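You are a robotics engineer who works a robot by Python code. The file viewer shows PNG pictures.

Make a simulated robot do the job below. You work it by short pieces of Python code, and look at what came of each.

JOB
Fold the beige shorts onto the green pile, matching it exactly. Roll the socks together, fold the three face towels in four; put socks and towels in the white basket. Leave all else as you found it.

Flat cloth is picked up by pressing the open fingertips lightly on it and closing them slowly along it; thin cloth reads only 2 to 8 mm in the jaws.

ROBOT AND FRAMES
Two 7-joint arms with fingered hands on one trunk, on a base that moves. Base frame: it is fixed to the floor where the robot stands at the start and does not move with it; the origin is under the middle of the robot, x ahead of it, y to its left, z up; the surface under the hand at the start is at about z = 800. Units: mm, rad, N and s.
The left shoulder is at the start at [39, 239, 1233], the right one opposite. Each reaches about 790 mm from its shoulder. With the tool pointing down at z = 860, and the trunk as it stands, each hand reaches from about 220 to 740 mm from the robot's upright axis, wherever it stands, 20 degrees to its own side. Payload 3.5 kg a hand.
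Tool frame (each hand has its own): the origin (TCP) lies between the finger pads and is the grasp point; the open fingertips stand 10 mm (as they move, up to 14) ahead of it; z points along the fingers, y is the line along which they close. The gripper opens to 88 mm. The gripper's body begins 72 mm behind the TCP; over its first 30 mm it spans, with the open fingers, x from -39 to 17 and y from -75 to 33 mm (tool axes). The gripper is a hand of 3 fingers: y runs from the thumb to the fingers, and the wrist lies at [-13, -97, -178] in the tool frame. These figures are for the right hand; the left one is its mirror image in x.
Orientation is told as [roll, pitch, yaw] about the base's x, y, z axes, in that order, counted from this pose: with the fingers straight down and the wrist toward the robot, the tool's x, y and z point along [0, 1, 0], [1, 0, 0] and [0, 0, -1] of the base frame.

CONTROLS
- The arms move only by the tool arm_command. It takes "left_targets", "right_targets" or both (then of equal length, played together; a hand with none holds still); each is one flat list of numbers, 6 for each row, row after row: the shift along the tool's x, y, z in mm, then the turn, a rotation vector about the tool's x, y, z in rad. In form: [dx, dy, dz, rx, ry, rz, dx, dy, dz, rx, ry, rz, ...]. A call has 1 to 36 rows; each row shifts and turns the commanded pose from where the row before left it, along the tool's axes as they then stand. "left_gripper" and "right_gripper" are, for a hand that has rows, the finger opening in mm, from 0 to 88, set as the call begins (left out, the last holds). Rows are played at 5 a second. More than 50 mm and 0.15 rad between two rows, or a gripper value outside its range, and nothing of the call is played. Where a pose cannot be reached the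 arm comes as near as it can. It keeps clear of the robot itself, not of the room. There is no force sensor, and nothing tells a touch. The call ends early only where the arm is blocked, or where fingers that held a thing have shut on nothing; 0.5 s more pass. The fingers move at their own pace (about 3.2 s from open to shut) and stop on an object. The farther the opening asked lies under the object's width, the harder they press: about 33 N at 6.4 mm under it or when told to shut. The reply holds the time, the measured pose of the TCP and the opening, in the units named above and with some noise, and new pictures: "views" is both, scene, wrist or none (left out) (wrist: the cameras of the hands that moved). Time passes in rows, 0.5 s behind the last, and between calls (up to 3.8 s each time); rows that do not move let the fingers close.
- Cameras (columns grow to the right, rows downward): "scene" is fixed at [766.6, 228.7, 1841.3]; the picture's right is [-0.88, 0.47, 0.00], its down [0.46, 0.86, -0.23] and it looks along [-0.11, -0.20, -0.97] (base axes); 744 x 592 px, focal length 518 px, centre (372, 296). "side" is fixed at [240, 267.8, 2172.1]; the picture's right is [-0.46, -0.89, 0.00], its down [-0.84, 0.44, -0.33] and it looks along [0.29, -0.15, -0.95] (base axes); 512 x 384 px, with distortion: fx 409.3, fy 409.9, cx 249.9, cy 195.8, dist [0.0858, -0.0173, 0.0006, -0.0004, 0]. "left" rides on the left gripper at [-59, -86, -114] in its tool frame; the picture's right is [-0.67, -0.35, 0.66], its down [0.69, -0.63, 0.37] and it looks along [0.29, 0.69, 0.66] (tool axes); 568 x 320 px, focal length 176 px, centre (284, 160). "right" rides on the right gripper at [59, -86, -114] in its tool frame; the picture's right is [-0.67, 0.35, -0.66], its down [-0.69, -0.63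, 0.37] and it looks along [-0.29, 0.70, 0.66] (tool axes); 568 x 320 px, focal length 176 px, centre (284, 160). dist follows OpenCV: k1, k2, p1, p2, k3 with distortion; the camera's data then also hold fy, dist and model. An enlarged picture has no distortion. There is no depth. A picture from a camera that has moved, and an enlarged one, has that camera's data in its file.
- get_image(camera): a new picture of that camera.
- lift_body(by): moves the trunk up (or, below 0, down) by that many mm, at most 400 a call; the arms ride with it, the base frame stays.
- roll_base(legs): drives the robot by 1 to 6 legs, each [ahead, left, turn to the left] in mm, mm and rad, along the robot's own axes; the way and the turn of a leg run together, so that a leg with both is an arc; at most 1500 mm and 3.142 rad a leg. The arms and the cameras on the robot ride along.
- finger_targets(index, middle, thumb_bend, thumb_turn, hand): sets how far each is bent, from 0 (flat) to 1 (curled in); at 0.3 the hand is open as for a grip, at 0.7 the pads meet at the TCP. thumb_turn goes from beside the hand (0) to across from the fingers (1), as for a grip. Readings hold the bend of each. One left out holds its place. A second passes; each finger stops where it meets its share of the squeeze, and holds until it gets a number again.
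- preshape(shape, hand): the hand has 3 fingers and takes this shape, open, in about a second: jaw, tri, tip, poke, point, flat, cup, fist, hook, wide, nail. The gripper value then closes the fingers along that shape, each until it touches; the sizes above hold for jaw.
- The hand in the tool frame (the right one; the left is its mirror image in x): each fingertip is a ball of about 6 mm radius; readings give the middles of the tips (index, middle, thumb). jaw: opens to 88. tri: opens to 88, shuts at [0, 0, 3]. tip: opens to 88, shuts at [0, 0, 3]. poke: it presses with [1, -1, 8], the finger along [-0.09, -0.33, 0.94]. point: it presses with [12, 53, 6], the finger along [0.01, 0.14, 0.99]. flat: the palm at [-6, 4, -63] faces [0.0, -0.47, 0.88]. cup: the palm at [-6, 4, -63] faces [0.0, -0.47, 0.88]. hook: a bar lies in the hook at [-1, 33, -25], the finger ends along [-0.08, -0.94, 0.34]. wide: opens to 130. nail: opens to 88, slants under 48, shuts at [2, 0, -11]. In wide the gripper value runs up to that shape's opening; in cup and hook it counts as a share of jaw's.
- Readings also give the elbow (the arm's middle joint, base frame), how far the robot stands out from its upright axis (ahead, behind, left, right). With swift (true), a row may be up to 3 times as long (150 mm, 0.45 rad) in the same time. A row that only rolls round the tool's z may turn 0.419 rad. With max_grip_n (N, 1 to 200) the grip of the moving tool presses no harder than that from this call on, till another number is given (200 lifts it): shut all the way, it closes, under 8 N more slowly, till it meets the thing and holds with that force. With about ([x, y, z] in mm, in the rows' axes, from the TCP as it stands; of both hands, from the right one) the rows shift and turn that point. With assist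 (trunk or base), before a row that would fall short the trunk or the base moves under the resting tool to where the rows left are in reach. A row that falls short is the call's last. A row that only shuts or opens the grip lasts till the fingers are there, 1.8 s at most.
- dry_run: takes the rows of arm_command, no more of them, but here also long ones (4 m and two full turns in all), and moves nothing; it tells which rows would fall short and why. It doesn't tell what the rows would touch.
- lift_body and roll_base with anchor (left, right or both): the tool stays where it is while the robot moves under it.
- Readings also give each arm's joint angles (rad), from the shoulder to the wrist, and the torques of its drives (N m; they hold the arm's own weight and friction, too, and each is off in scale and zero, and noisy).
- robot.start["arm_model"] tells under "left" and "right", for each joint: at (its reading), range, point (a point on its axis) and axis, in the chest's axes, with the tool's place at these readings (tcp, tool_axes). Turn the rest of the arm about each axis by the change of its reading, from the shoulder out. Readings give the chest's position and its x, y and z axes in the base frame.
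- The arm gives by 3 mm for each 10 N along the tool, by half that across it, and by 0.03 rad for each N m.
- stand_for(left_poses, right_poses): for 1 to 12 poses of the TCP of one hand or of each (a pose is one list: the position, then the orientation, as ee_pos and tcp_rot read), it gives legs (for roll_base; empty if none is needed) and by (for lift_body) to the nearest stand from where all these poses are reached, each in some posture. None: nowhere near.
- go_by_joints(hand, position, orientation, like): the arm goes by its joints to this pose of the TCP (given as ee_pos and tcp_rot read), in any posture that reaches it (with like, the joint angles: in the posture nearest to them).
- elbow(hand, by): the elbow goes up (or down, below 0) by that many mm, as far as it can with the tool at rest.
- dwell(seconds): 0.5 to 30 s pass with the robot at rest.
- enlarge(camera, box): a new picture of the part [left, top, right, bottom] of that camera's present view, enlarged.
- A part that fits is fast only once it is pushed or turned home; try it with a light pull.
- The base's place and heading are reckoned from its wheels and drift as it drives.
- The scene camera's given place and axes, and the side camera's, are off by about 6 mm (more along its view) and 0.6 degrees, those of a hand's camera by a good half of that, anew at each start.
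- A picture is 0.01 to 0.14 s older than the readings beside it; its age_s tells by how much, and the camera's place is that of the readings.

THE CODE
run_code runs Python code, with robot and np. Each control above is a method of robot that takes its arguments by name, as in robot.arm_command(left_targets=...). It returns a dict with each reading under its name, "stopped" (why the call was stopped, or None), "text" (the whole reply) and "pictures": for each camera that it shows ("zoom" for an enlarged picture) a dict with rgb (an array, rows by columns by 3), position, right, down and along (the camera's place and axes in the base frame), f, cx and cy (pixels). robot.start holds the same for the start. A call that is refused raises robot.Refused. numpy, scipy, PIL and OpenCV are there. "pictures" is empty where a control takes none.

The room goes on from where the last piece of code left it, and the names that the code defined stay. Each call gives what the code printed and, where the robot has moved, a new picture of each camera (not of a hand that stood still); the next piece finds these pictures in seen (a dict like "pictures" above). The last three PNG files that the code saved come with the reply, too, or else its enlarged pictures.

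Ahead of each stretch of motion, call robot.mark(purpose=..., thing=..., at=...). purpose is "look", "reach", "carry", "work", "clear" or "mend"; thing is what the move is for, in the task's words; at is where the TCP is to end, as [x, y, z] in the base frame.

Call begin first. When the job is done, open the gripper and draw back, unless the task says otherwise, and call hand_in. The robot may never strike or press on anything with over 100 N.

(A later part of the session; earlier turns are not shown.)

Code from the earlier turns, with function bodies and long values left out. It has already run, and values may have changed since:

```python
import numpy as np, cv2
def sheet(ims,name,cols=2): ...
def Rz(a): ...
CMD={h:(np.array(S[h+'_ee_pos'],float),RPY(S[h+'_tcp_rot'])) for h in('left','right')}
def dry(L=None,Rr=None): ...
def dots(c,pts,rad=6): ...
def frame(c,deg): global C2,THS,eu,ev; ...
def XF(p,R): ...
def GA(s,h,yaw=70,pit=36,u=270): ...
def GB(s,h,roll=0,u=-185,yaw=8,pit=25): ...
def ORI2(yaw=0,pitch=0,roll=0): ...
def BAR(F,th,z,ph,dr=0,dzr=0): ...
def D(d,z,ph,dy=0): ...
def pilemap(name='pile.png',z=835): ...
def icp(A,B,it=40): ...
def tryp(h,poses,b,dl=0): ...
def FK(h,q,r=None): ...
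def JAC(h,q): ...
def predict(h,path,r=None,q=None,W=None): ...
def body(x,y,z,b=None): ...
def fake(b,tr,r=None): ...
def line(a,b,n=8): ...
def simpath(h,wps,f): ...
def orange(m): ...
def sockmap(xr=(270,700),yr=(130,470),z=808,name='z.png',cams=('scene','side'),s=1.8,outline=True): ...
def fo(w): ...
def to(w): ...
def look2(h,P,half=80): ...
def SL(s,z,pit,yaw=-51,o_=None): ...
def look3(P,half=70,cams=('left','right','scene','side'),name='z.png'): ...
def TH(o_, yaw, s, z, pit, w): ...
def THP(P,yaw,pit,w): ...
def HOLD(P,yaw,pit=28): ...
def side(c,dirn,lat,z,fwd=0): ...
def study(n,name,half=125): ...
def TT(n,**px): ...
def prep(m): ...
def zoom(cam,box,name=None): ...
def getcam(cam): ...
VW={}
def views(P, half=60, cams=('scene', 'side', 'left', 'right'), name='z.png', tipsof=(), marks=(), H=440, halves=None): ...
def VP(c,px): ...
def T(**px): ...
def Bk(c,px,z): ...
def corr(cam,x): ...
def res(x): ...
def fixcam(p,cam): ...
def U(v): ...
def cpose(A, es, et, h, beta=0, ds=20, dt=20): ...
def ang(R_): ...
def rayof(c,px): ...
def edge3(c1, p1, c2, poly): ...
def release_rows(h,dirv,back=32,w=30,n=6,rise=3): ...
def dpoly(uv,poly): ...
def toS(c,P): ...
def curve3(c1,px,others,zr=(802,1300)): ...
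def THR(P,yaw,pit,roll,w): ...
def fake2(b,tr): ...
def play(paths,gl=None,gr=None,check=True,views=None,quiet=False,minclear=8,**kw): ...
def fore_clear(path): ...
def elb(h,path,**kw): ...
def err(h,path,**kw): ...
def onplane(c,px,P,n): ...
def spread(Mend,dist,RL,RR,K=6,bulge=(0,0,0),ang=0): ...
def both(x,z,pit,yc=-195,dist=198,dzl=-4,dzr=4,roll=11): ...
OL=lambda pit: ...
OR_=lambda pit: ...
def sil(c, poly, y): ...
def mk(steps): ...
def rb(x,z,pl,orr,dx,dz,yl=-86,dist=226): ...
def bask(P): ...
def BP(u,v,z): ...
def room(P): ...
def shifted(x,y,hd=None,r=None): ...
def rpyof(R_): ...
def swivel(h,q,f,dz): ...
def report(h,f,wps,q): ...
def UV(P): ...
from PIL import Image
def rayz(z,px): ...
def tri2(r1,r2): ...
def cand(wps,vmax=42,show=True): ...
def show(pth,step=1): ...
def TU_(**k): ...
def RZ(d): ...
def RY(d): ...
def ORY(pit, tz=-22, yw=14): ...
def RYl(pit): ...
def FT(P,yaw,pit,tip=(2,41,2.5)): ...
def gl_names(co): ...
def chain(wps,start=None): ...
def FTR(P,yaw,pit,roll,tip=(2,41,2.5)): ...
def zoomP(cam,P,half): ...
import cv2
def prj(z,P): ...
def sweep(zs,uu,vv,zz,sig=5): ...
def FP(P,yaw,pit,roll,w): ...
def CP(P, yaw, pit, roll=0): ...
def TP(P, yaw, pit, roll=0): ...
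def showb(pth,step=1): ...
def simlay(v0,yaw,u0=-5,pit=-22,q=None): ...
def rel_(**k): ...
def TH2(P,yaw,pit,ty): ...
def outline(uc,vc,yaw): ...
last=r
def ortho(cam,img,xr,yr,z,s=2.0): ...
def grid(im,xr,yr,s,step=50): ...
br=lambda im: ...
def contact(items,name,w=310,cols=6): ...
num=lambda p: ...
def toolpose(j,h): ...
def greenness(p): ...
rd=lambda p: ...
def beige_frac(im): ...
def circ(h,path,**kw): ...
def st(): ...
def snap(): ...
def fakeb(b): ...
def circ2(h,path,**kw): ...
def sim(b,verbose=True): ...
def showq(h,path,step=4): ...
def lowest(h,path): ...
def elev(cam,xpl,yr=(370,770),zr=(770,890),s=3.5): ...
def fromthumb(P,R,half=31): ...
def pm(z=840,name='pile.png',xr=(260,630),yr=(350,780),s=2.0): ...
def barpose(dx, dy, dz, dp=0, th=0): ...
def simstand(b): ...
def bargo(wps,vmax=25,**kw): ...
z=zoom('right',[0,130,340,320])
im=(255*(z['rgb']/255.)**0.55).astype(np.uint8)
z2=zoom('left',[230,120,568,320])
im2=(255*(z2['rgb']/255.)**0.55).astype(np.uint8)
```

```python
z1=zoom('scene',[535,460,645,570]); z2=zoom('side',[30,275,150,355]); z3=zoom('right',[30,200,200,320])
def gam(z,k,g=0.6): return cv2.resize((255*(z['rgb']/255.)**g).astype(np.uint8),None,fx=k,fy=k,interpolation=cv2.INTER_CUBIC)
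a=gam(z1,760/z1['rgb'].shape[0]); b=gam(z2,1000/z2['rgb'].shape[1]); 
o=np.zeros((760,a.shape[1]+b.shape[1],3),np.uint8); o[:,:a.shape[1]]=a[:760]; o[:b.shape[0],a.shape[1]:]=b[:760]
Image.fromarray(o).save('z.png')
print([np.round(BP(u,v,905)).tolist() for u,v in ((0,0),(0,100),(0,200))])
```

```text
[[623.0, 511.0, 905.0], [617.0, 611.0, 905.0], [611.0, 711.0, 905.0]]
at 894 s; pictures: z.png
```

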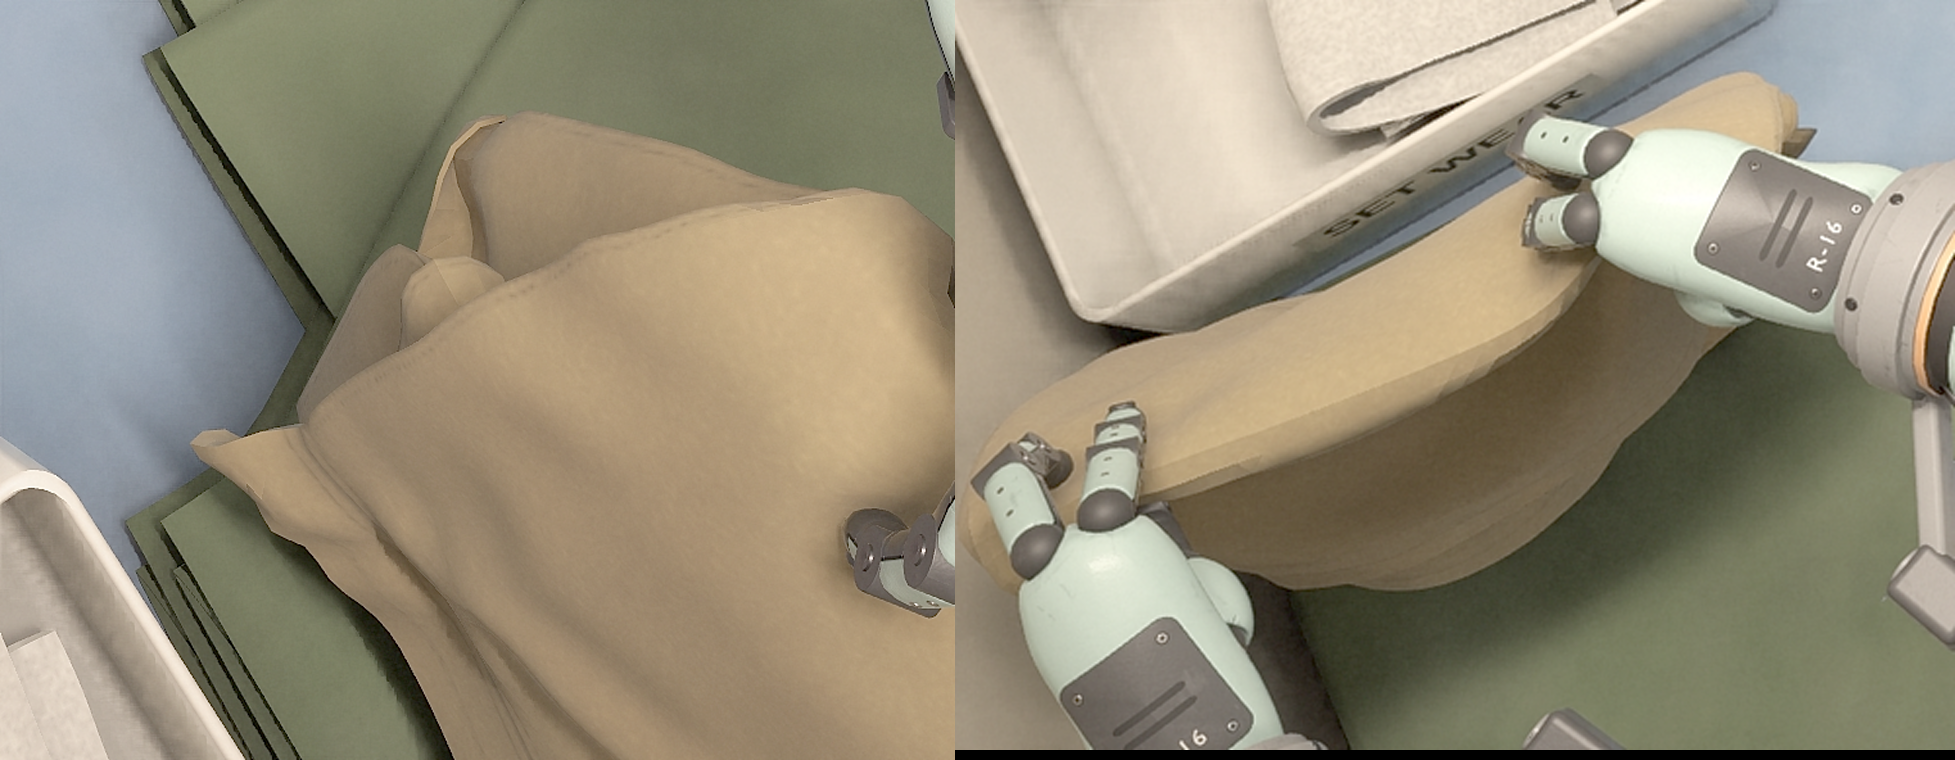

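```python
for dx in (255,270,285,300):
  for dp in (14,0):
    ps=barpose(dx,74,243,dp)
    pl=line(CMD['left'],ps[0]); pr=line(CMD['right'],ps[1])
    print(dx,dp,circ2('left',pl)[-1],circ2('right',pr)[-1],dry(L=pl,Rr=pr).split('\n')[0][:170])
for b in [(35,135,38),(45,130,39),(30,140,37)]:
    print(b); f=fakeb(b)
    for k,h in enumerate(('left','right')):
        arc=[(290,74,245,10),(255,74,205,10),(170,74,160,8),(80,74,90,4),(20,74,12,-4),(40,74,12,-4),(-25,66,16,0)]
        b0=last['robot x, y, heading']; M=Rz(b[2]-np.degrees(b0[2])); s0_=(M@(CMD[h][0]-[b0[0],b0[1],0])+[b[0],b[1],0],M@CMD[h][1])
        pp=chain([barpose(*a)[k] for a in arc],s0_)
        print('  ',h,s0_[0].round(),circ2(h,pp,r=f),err(h,pp,r=f))
```

```text
255 14 569 506 every row is in reach
255 0 572 506 every row is in reach
270 14 581 514 every row is in reach
270 0 584 514 every row is in reach
285 14 589 523 left hand would fall short: row 8 (row 8: the arm is stretched; short by 4.0 mm and 0.0 rad; the last pose is in reach with the trunk moved by -150.0 mm; with assist the 
285 0 588 523 left hand would fall short: row 8 (row 8: the arm is stretched; short by 6.0 mm and 0.017 rad; the last pose is in reach with the trunk moved by -100.0 mm; with assist th
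300 14 588 532 left hand would fall short: row 7, 8 (row 7: the arm is stretched; short by 5.0 mm and 0.0 rad; the last pose is in reach with the trunk moved by -50.0 mm; with assist th
300 0 588 531 left hand would fall short: row 7, 8 (row 7: the arm is stretched; short by 5.0 mm and 0.017 rad; the last pose is in reach with the trunk moved by -150.0 mm; with assist
(35, 135, 38)
   left [ 535.  712. 1103.] ({'wall': 19, 'table': 130, 'pile': 107}, 'marg', [1.28, 0.87, 1.65, 0.78, 2.39, 2.26, 2.13], 'dist', 470, 561) 0.4
   right [ 546.  563. 1102.] ({'wall': 346, 'table': 55, 'pile': 73}, 'marg', [1.71, 0.28, 1.2, 0.94, 2.17, 1.22, 0.52], 'dist', 456, 534) 0.3
(45, 130, 39)
   left [ 534.  716. 1103.] ({'wall': 24, 'table': 128, 'pile': 105}, 'marg', [1.29, 0.9, 1.65, 0.8, 2.39, 2.24, 2.13], 'dist', 471, 560) 0.4
   right [ 549.  567. 1102.] ({'wall': 347, 'table': 54, 'pile': 72}, 'marg', [1.71, 0.26, 1.2, 0.93, 2.19, 1.19, 0.51], 'dist', 454, 536) 0.3
(30, 140, 37)
   left [ 540.  708. 1103.] ({'wall': 12, 'table': 130, 'pile': 107}, 'marg', [1.26, 0.86, 1.65, 0.81, 2.39, 2.28, 2.13], 'dist', 467, 559) 0.4
   right [ 548.  559. 1102.] ({'wall': 346, 'table': 55, 'pile': 74}, 'marg', [1.71, 0.29, 1.2, 0.95, 2.15, 1.24, 0.53], 'dist', 457, 532) 0.4
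at 894 s; pictures: scene, side
```

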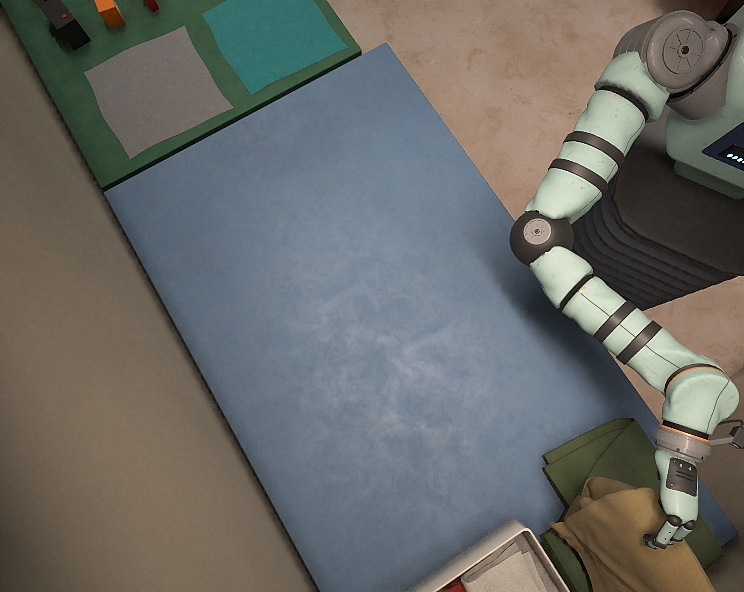

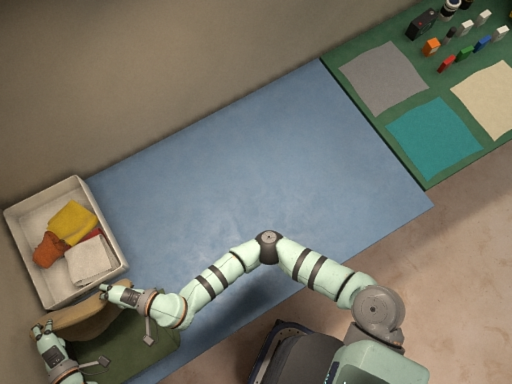

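```python
r=bargo([(268,74,250,14)],vmax=14)
def hang():
    z1=zoom('scene',[515,470,637,592]); z2=zoom('side',[20,265,140,355]); z3=zoom('right',[0,130,340,320])
    a=gam(z1,700/z1['rgb'].shape[0],0.7); b=gam(z2,700/z2['rgb'].shape[0],0.7); c=gam(z3,500/z3['rgb'].shape[0],0.55)
    o=np.zeros((1200,a.shape[1]+b.shape[1],3),np.uint8); o[:700,:a.shape[1]]=a[:700]; o[:700,a.shape[1]:]=b[:700]; o[700:,:c.shape[1]]=c[:500]
    VW.clear(); VW['scene']=(z1,700/z1['rgb'].shape[0],0,0); VW['side']=(z2,700/z2['rgb'].shape[0],a.shape[1],0); VW['right']=(z3,500/z3['rgb'].shape[0],0,700)
    Image.fromarray(o).save('z.png')
hang(); pm(835)
```

```text
left 8 ({'wall': 45, 'table': 230, 'pile': 193}, 'marg', [1.46, 0.9, 1.27, 0.55, 2.23, 2.53, 2.13], 'dist', 517, 579) 0.3 (33, 7, 'wrist', 'wallL')
right 8 ({'wall': 360, 'table': 146, 'pile': 189}, 'marg', [1.65, 0.83, 1.6, 1.02, 2.57, 1.56, 1.27], 'dist', 471, 513) 0.4 (216, 7, 'thumb', 'basket')
t 896.4 stopped None base [-13.3, 127.2, 0.626] chest [-11.7, 129.3, 1191.0]
left [580.7, 690.2, 1091.9] err [ 0.3 -0.9  0.8] rpy [  8.4 -47.    6.6] w 0.0 elbow [112.0, 561.0, 1172.0] tips [[-11.1, 3.1, 3.8], [11.4, 5.9, 5.2], [-0.6, -10.9, 3.9]]
right [586.1, 541.4, 1090.2] err [-0.2 -0.1  0.1] rpy [ 11.8 -43.1  34.1] w 0.0 elbow [430.0, 107.0, 1124.0] tips [[7.4, 2.7, 3.5], [-9.7, 5.6, 2.9], [1.4, -10.0, 3.4]]
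[18.51, 4.62, 4.23, -0.22, -0.06, 0.57, -0.09] [11.2, 1.93, 4.9, 2.41, -0.61, -0.07, 0.27]
at 897 s; pictures: scene, right, left, side, z.png, pile.png
```

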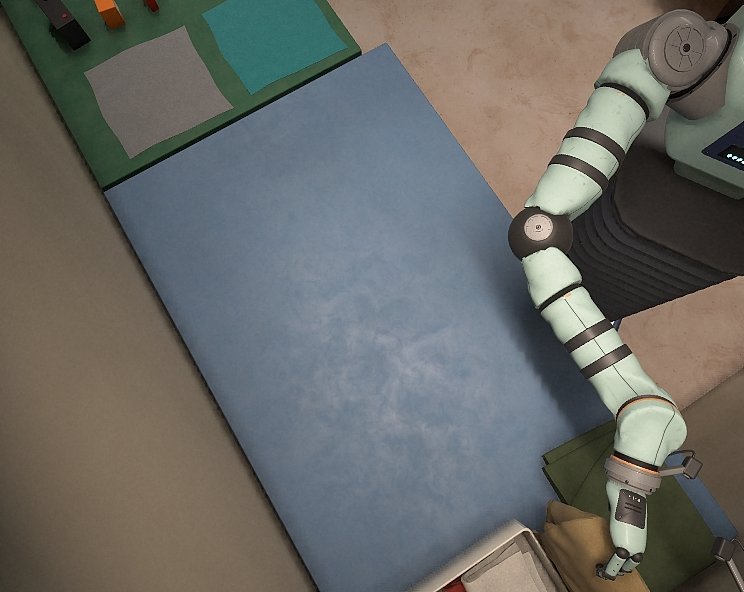

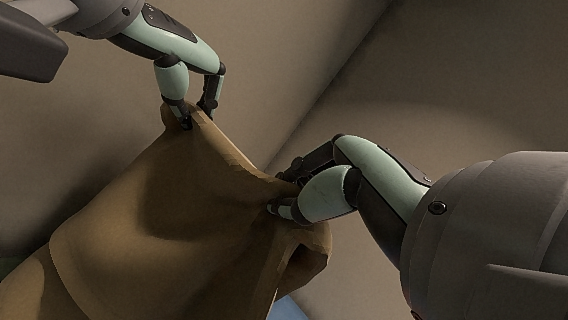

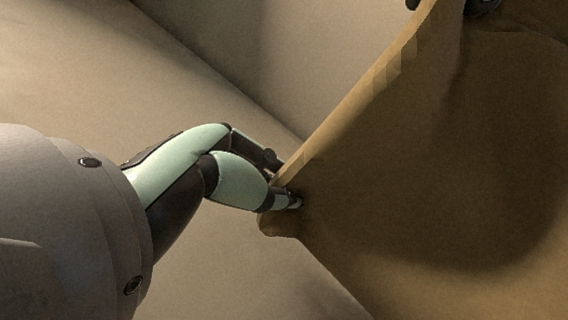

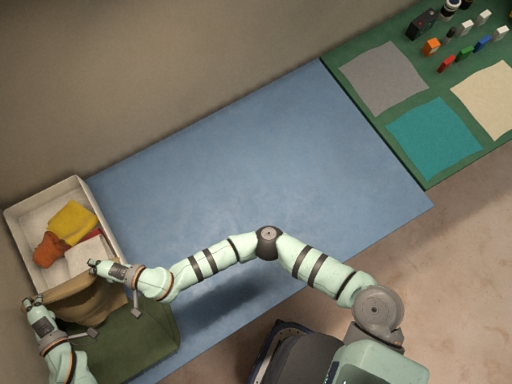

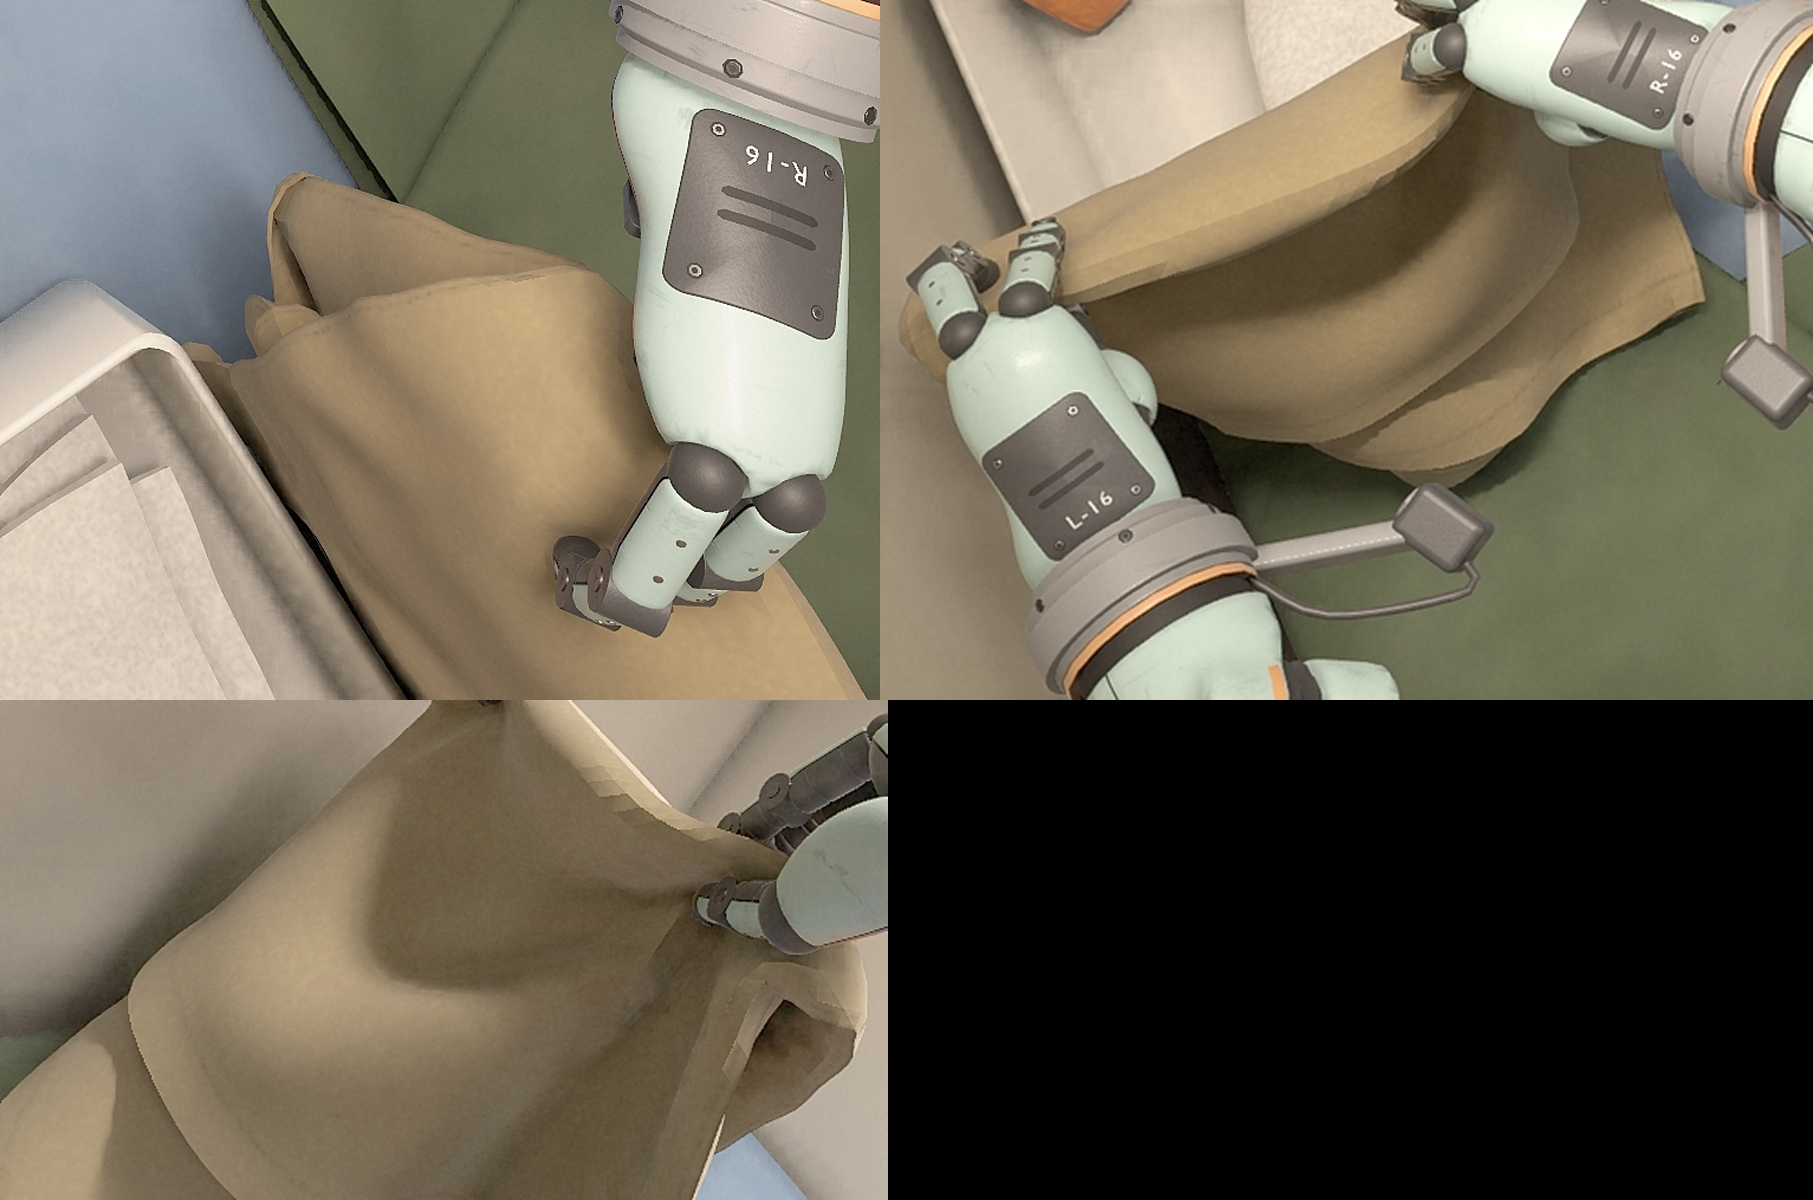

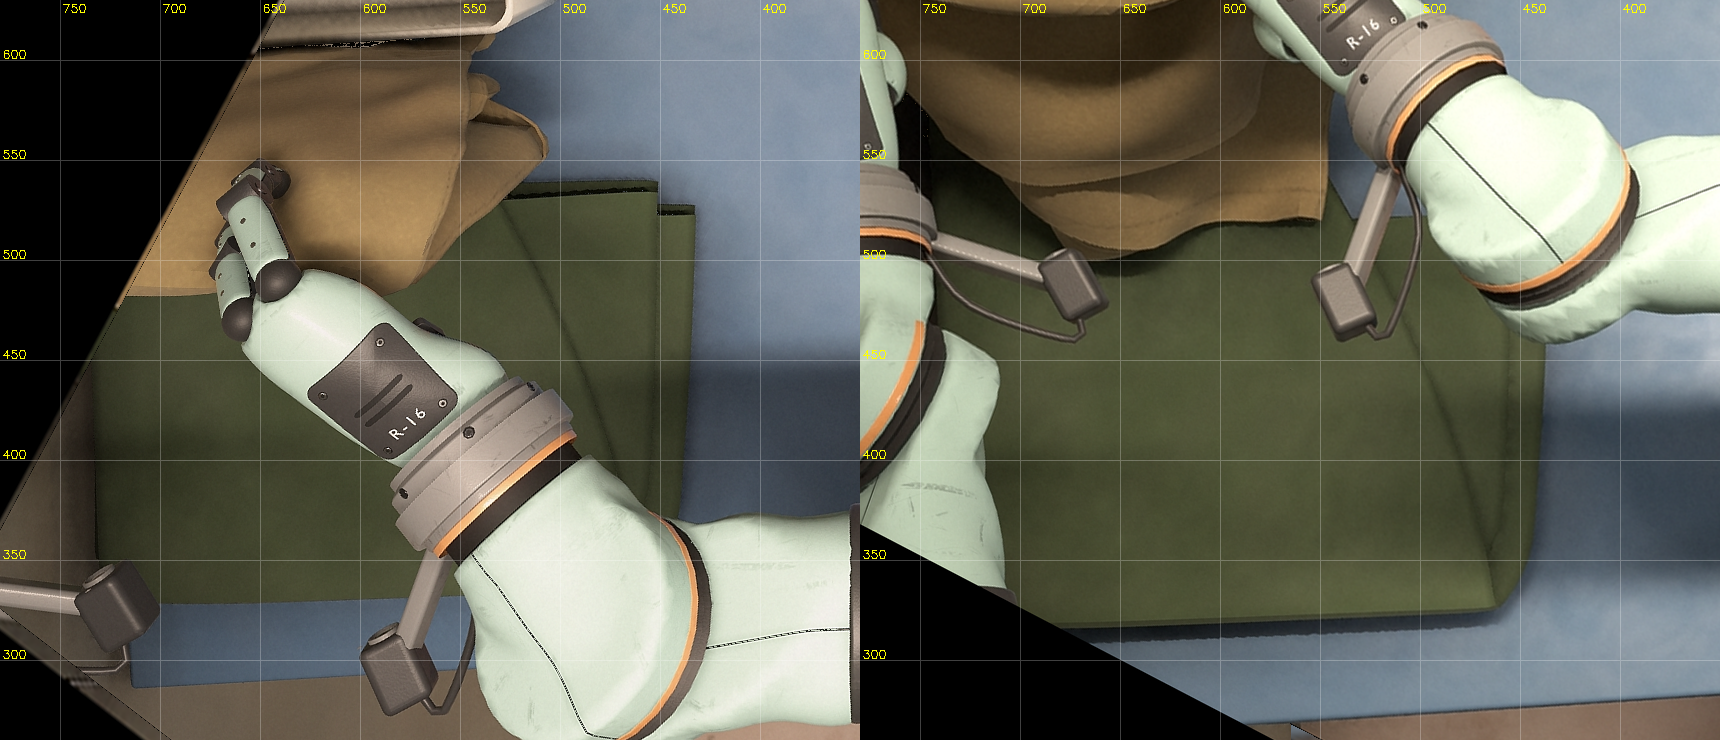

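```python
r=bargo([(252,74,231,14)],vmax=8)
hang(); pm(830)
```

```text
left 5 ({'wall': 74, 'table': 257, 'pile': 213}, 'marg', [1.48, 0.91, 1.3, 0.58, 2.24, 2.79, 2.2], 'dist', 567, 577) 0.4 (32, 2, 'wrist', 'wallL')
right 5 ({'wall': 359, 'table': 158, 'pile': 191}, 'marg', [1.65, 0.84, 1.6, 1.2, 2.62, 1.82, 1.28], 'dist', 506, 512) 0.2 (205, 4, 'thumb', 'basket')
t 898.9 stopped None base [-13.3, 127.2, 0.626] chest [-11.8, 129.1, 1191.1]
left [564.9, 690.3, 1072.7] err [ 0.5 -0.8  0.6] rpy [  8.5 -47.    6.5] w 0.0 elbow [92.0, 575.0, 1145.0] tips [[-11.1, 3.1, 3.8], [11.2, 5.5, 5.3], [-0.6, -10.9, 3.9]]
right [569.9, 541.3, 1071.3] err [-0.4 -0.2  0.2] rpy [ 11.8 -43.1  34.1] w 0.0 elbow [425.0, 106.0, 1108.0] tips [[7.4, 2.7, 3.5], [-9.7, 5.6, 2.9], [1.4, -10.0, 3.4]]
[18.21, 4.59, 4.55, 1.08, -0.04, 0.52, -0.06] [11.27, 2.05, 5.01, 2.13, -0.53, 0.0, 0.21]
at 899 s; pictures: scene, right, left, side, z.png, pile.png
```

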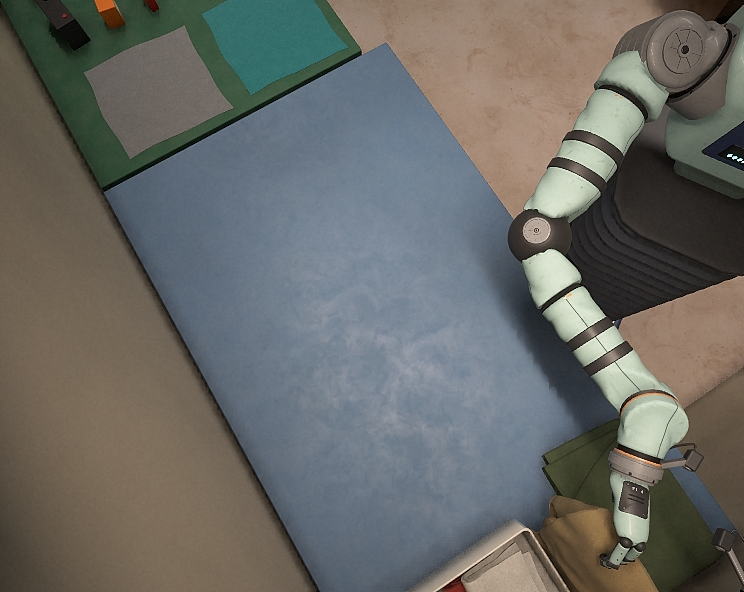

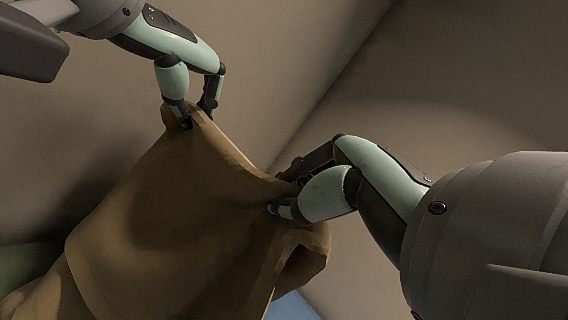

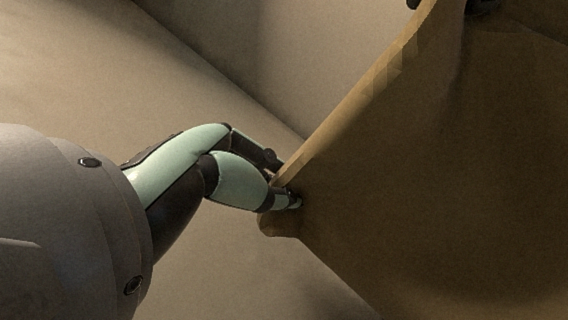

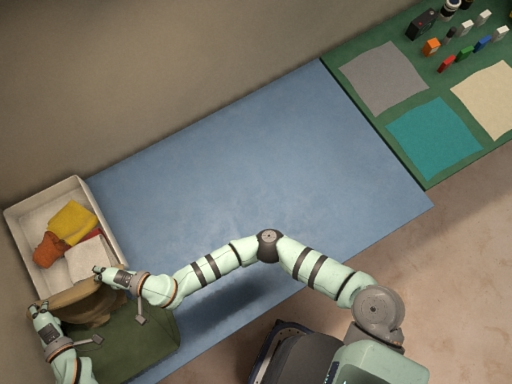

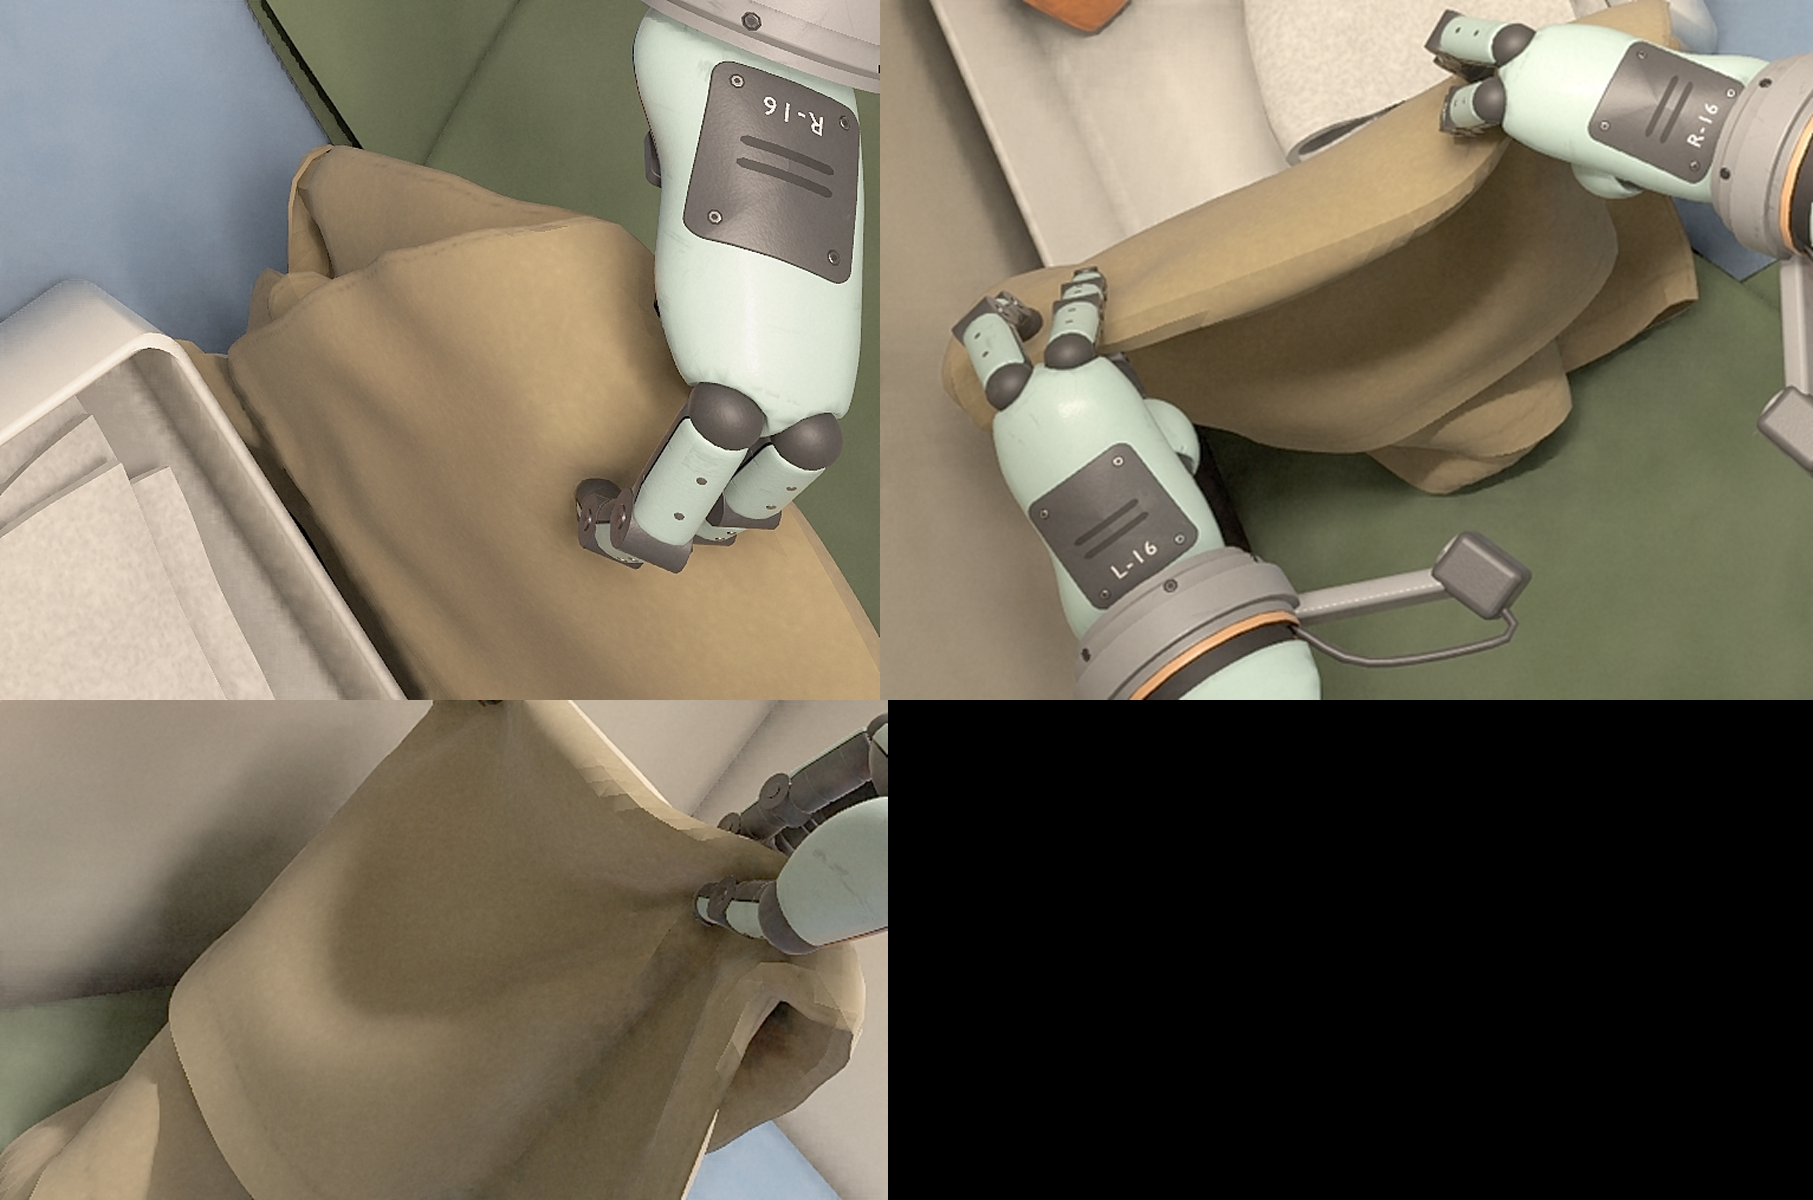

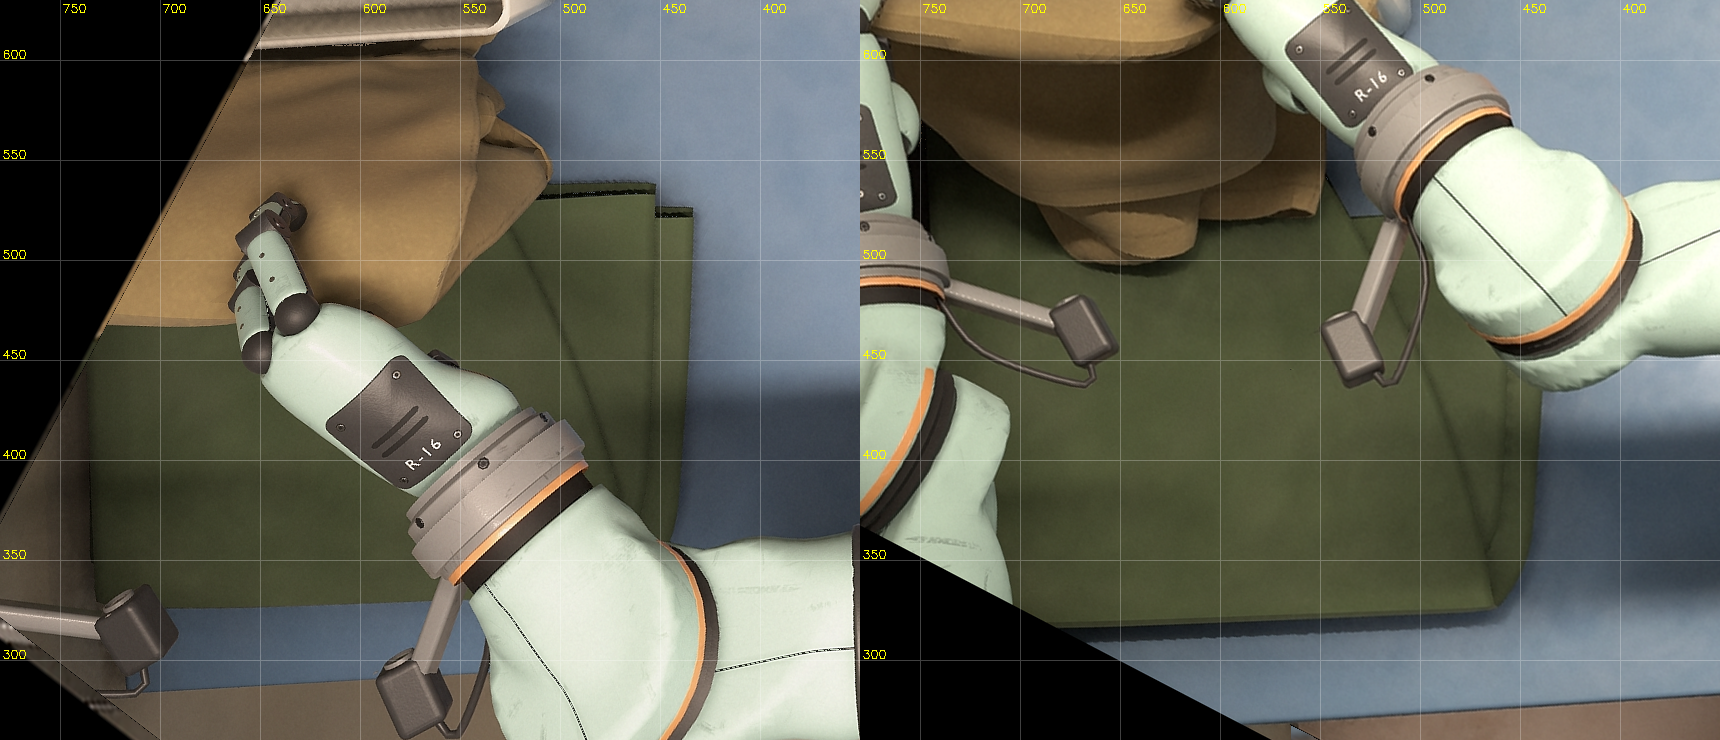

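```python
r=bargo([(268,74,270,14)],vmax=12)
hang(); pm(835)
```

```text
left 6 ({'wall': 75, 'table': 259, 'pile': 215}, 'marg', [1.42, 0.93, 1.21, 0.59, 2.17, 2.79, 2.17], 'dist', 568, 577) 0.1 (32, 0, 'wrist', 'wallL')
right 6 ({'wall': 360, 'table': 159, 'pile': 192}, 'marg', [1.62, 0.84, 1.61, 1.21, 2.56, 1.82, 1.29], 'dist', 507, 511) 0.2 (206, 0, 'thumb', 'basket')
t 901.1 stopped None base [-13.3, 127.2, 0.626] chest [-11.2, 129.6, 1189.8]
left [581.9, 690.6, 1112.1] err [ 1.5 -0.5  1. ] rpy [  8.5 -47.    6.5] w 0.0 elbow [112.0, 564.0, 1188.0] tips [[-11.1, 3.1, 3.8], [11.1, 5.8, 5.0], [-0.6, -10.9, 3.9]]
right [586.1, 541.7, 1110.8] err [-0.2  0.2  0.7] rpy [ 11.8 -43.1  34.1] w 0.0 elbow [434.0, 108.0, 1135.0] tips [[7.4, 2.7, 3.5], [-9.7, 5.6, 2.9], [1.4, -10.0, 3.4]]
[18.26, 5.55, 4.88, -0.03, -0.08, 0.49, -0.11] [11.29, 2.82, 4.96, 1.8, -0.6, 0.07, 0.17]
at 902 s; pictures: scene, right, left, side, z.png, pile.png
```

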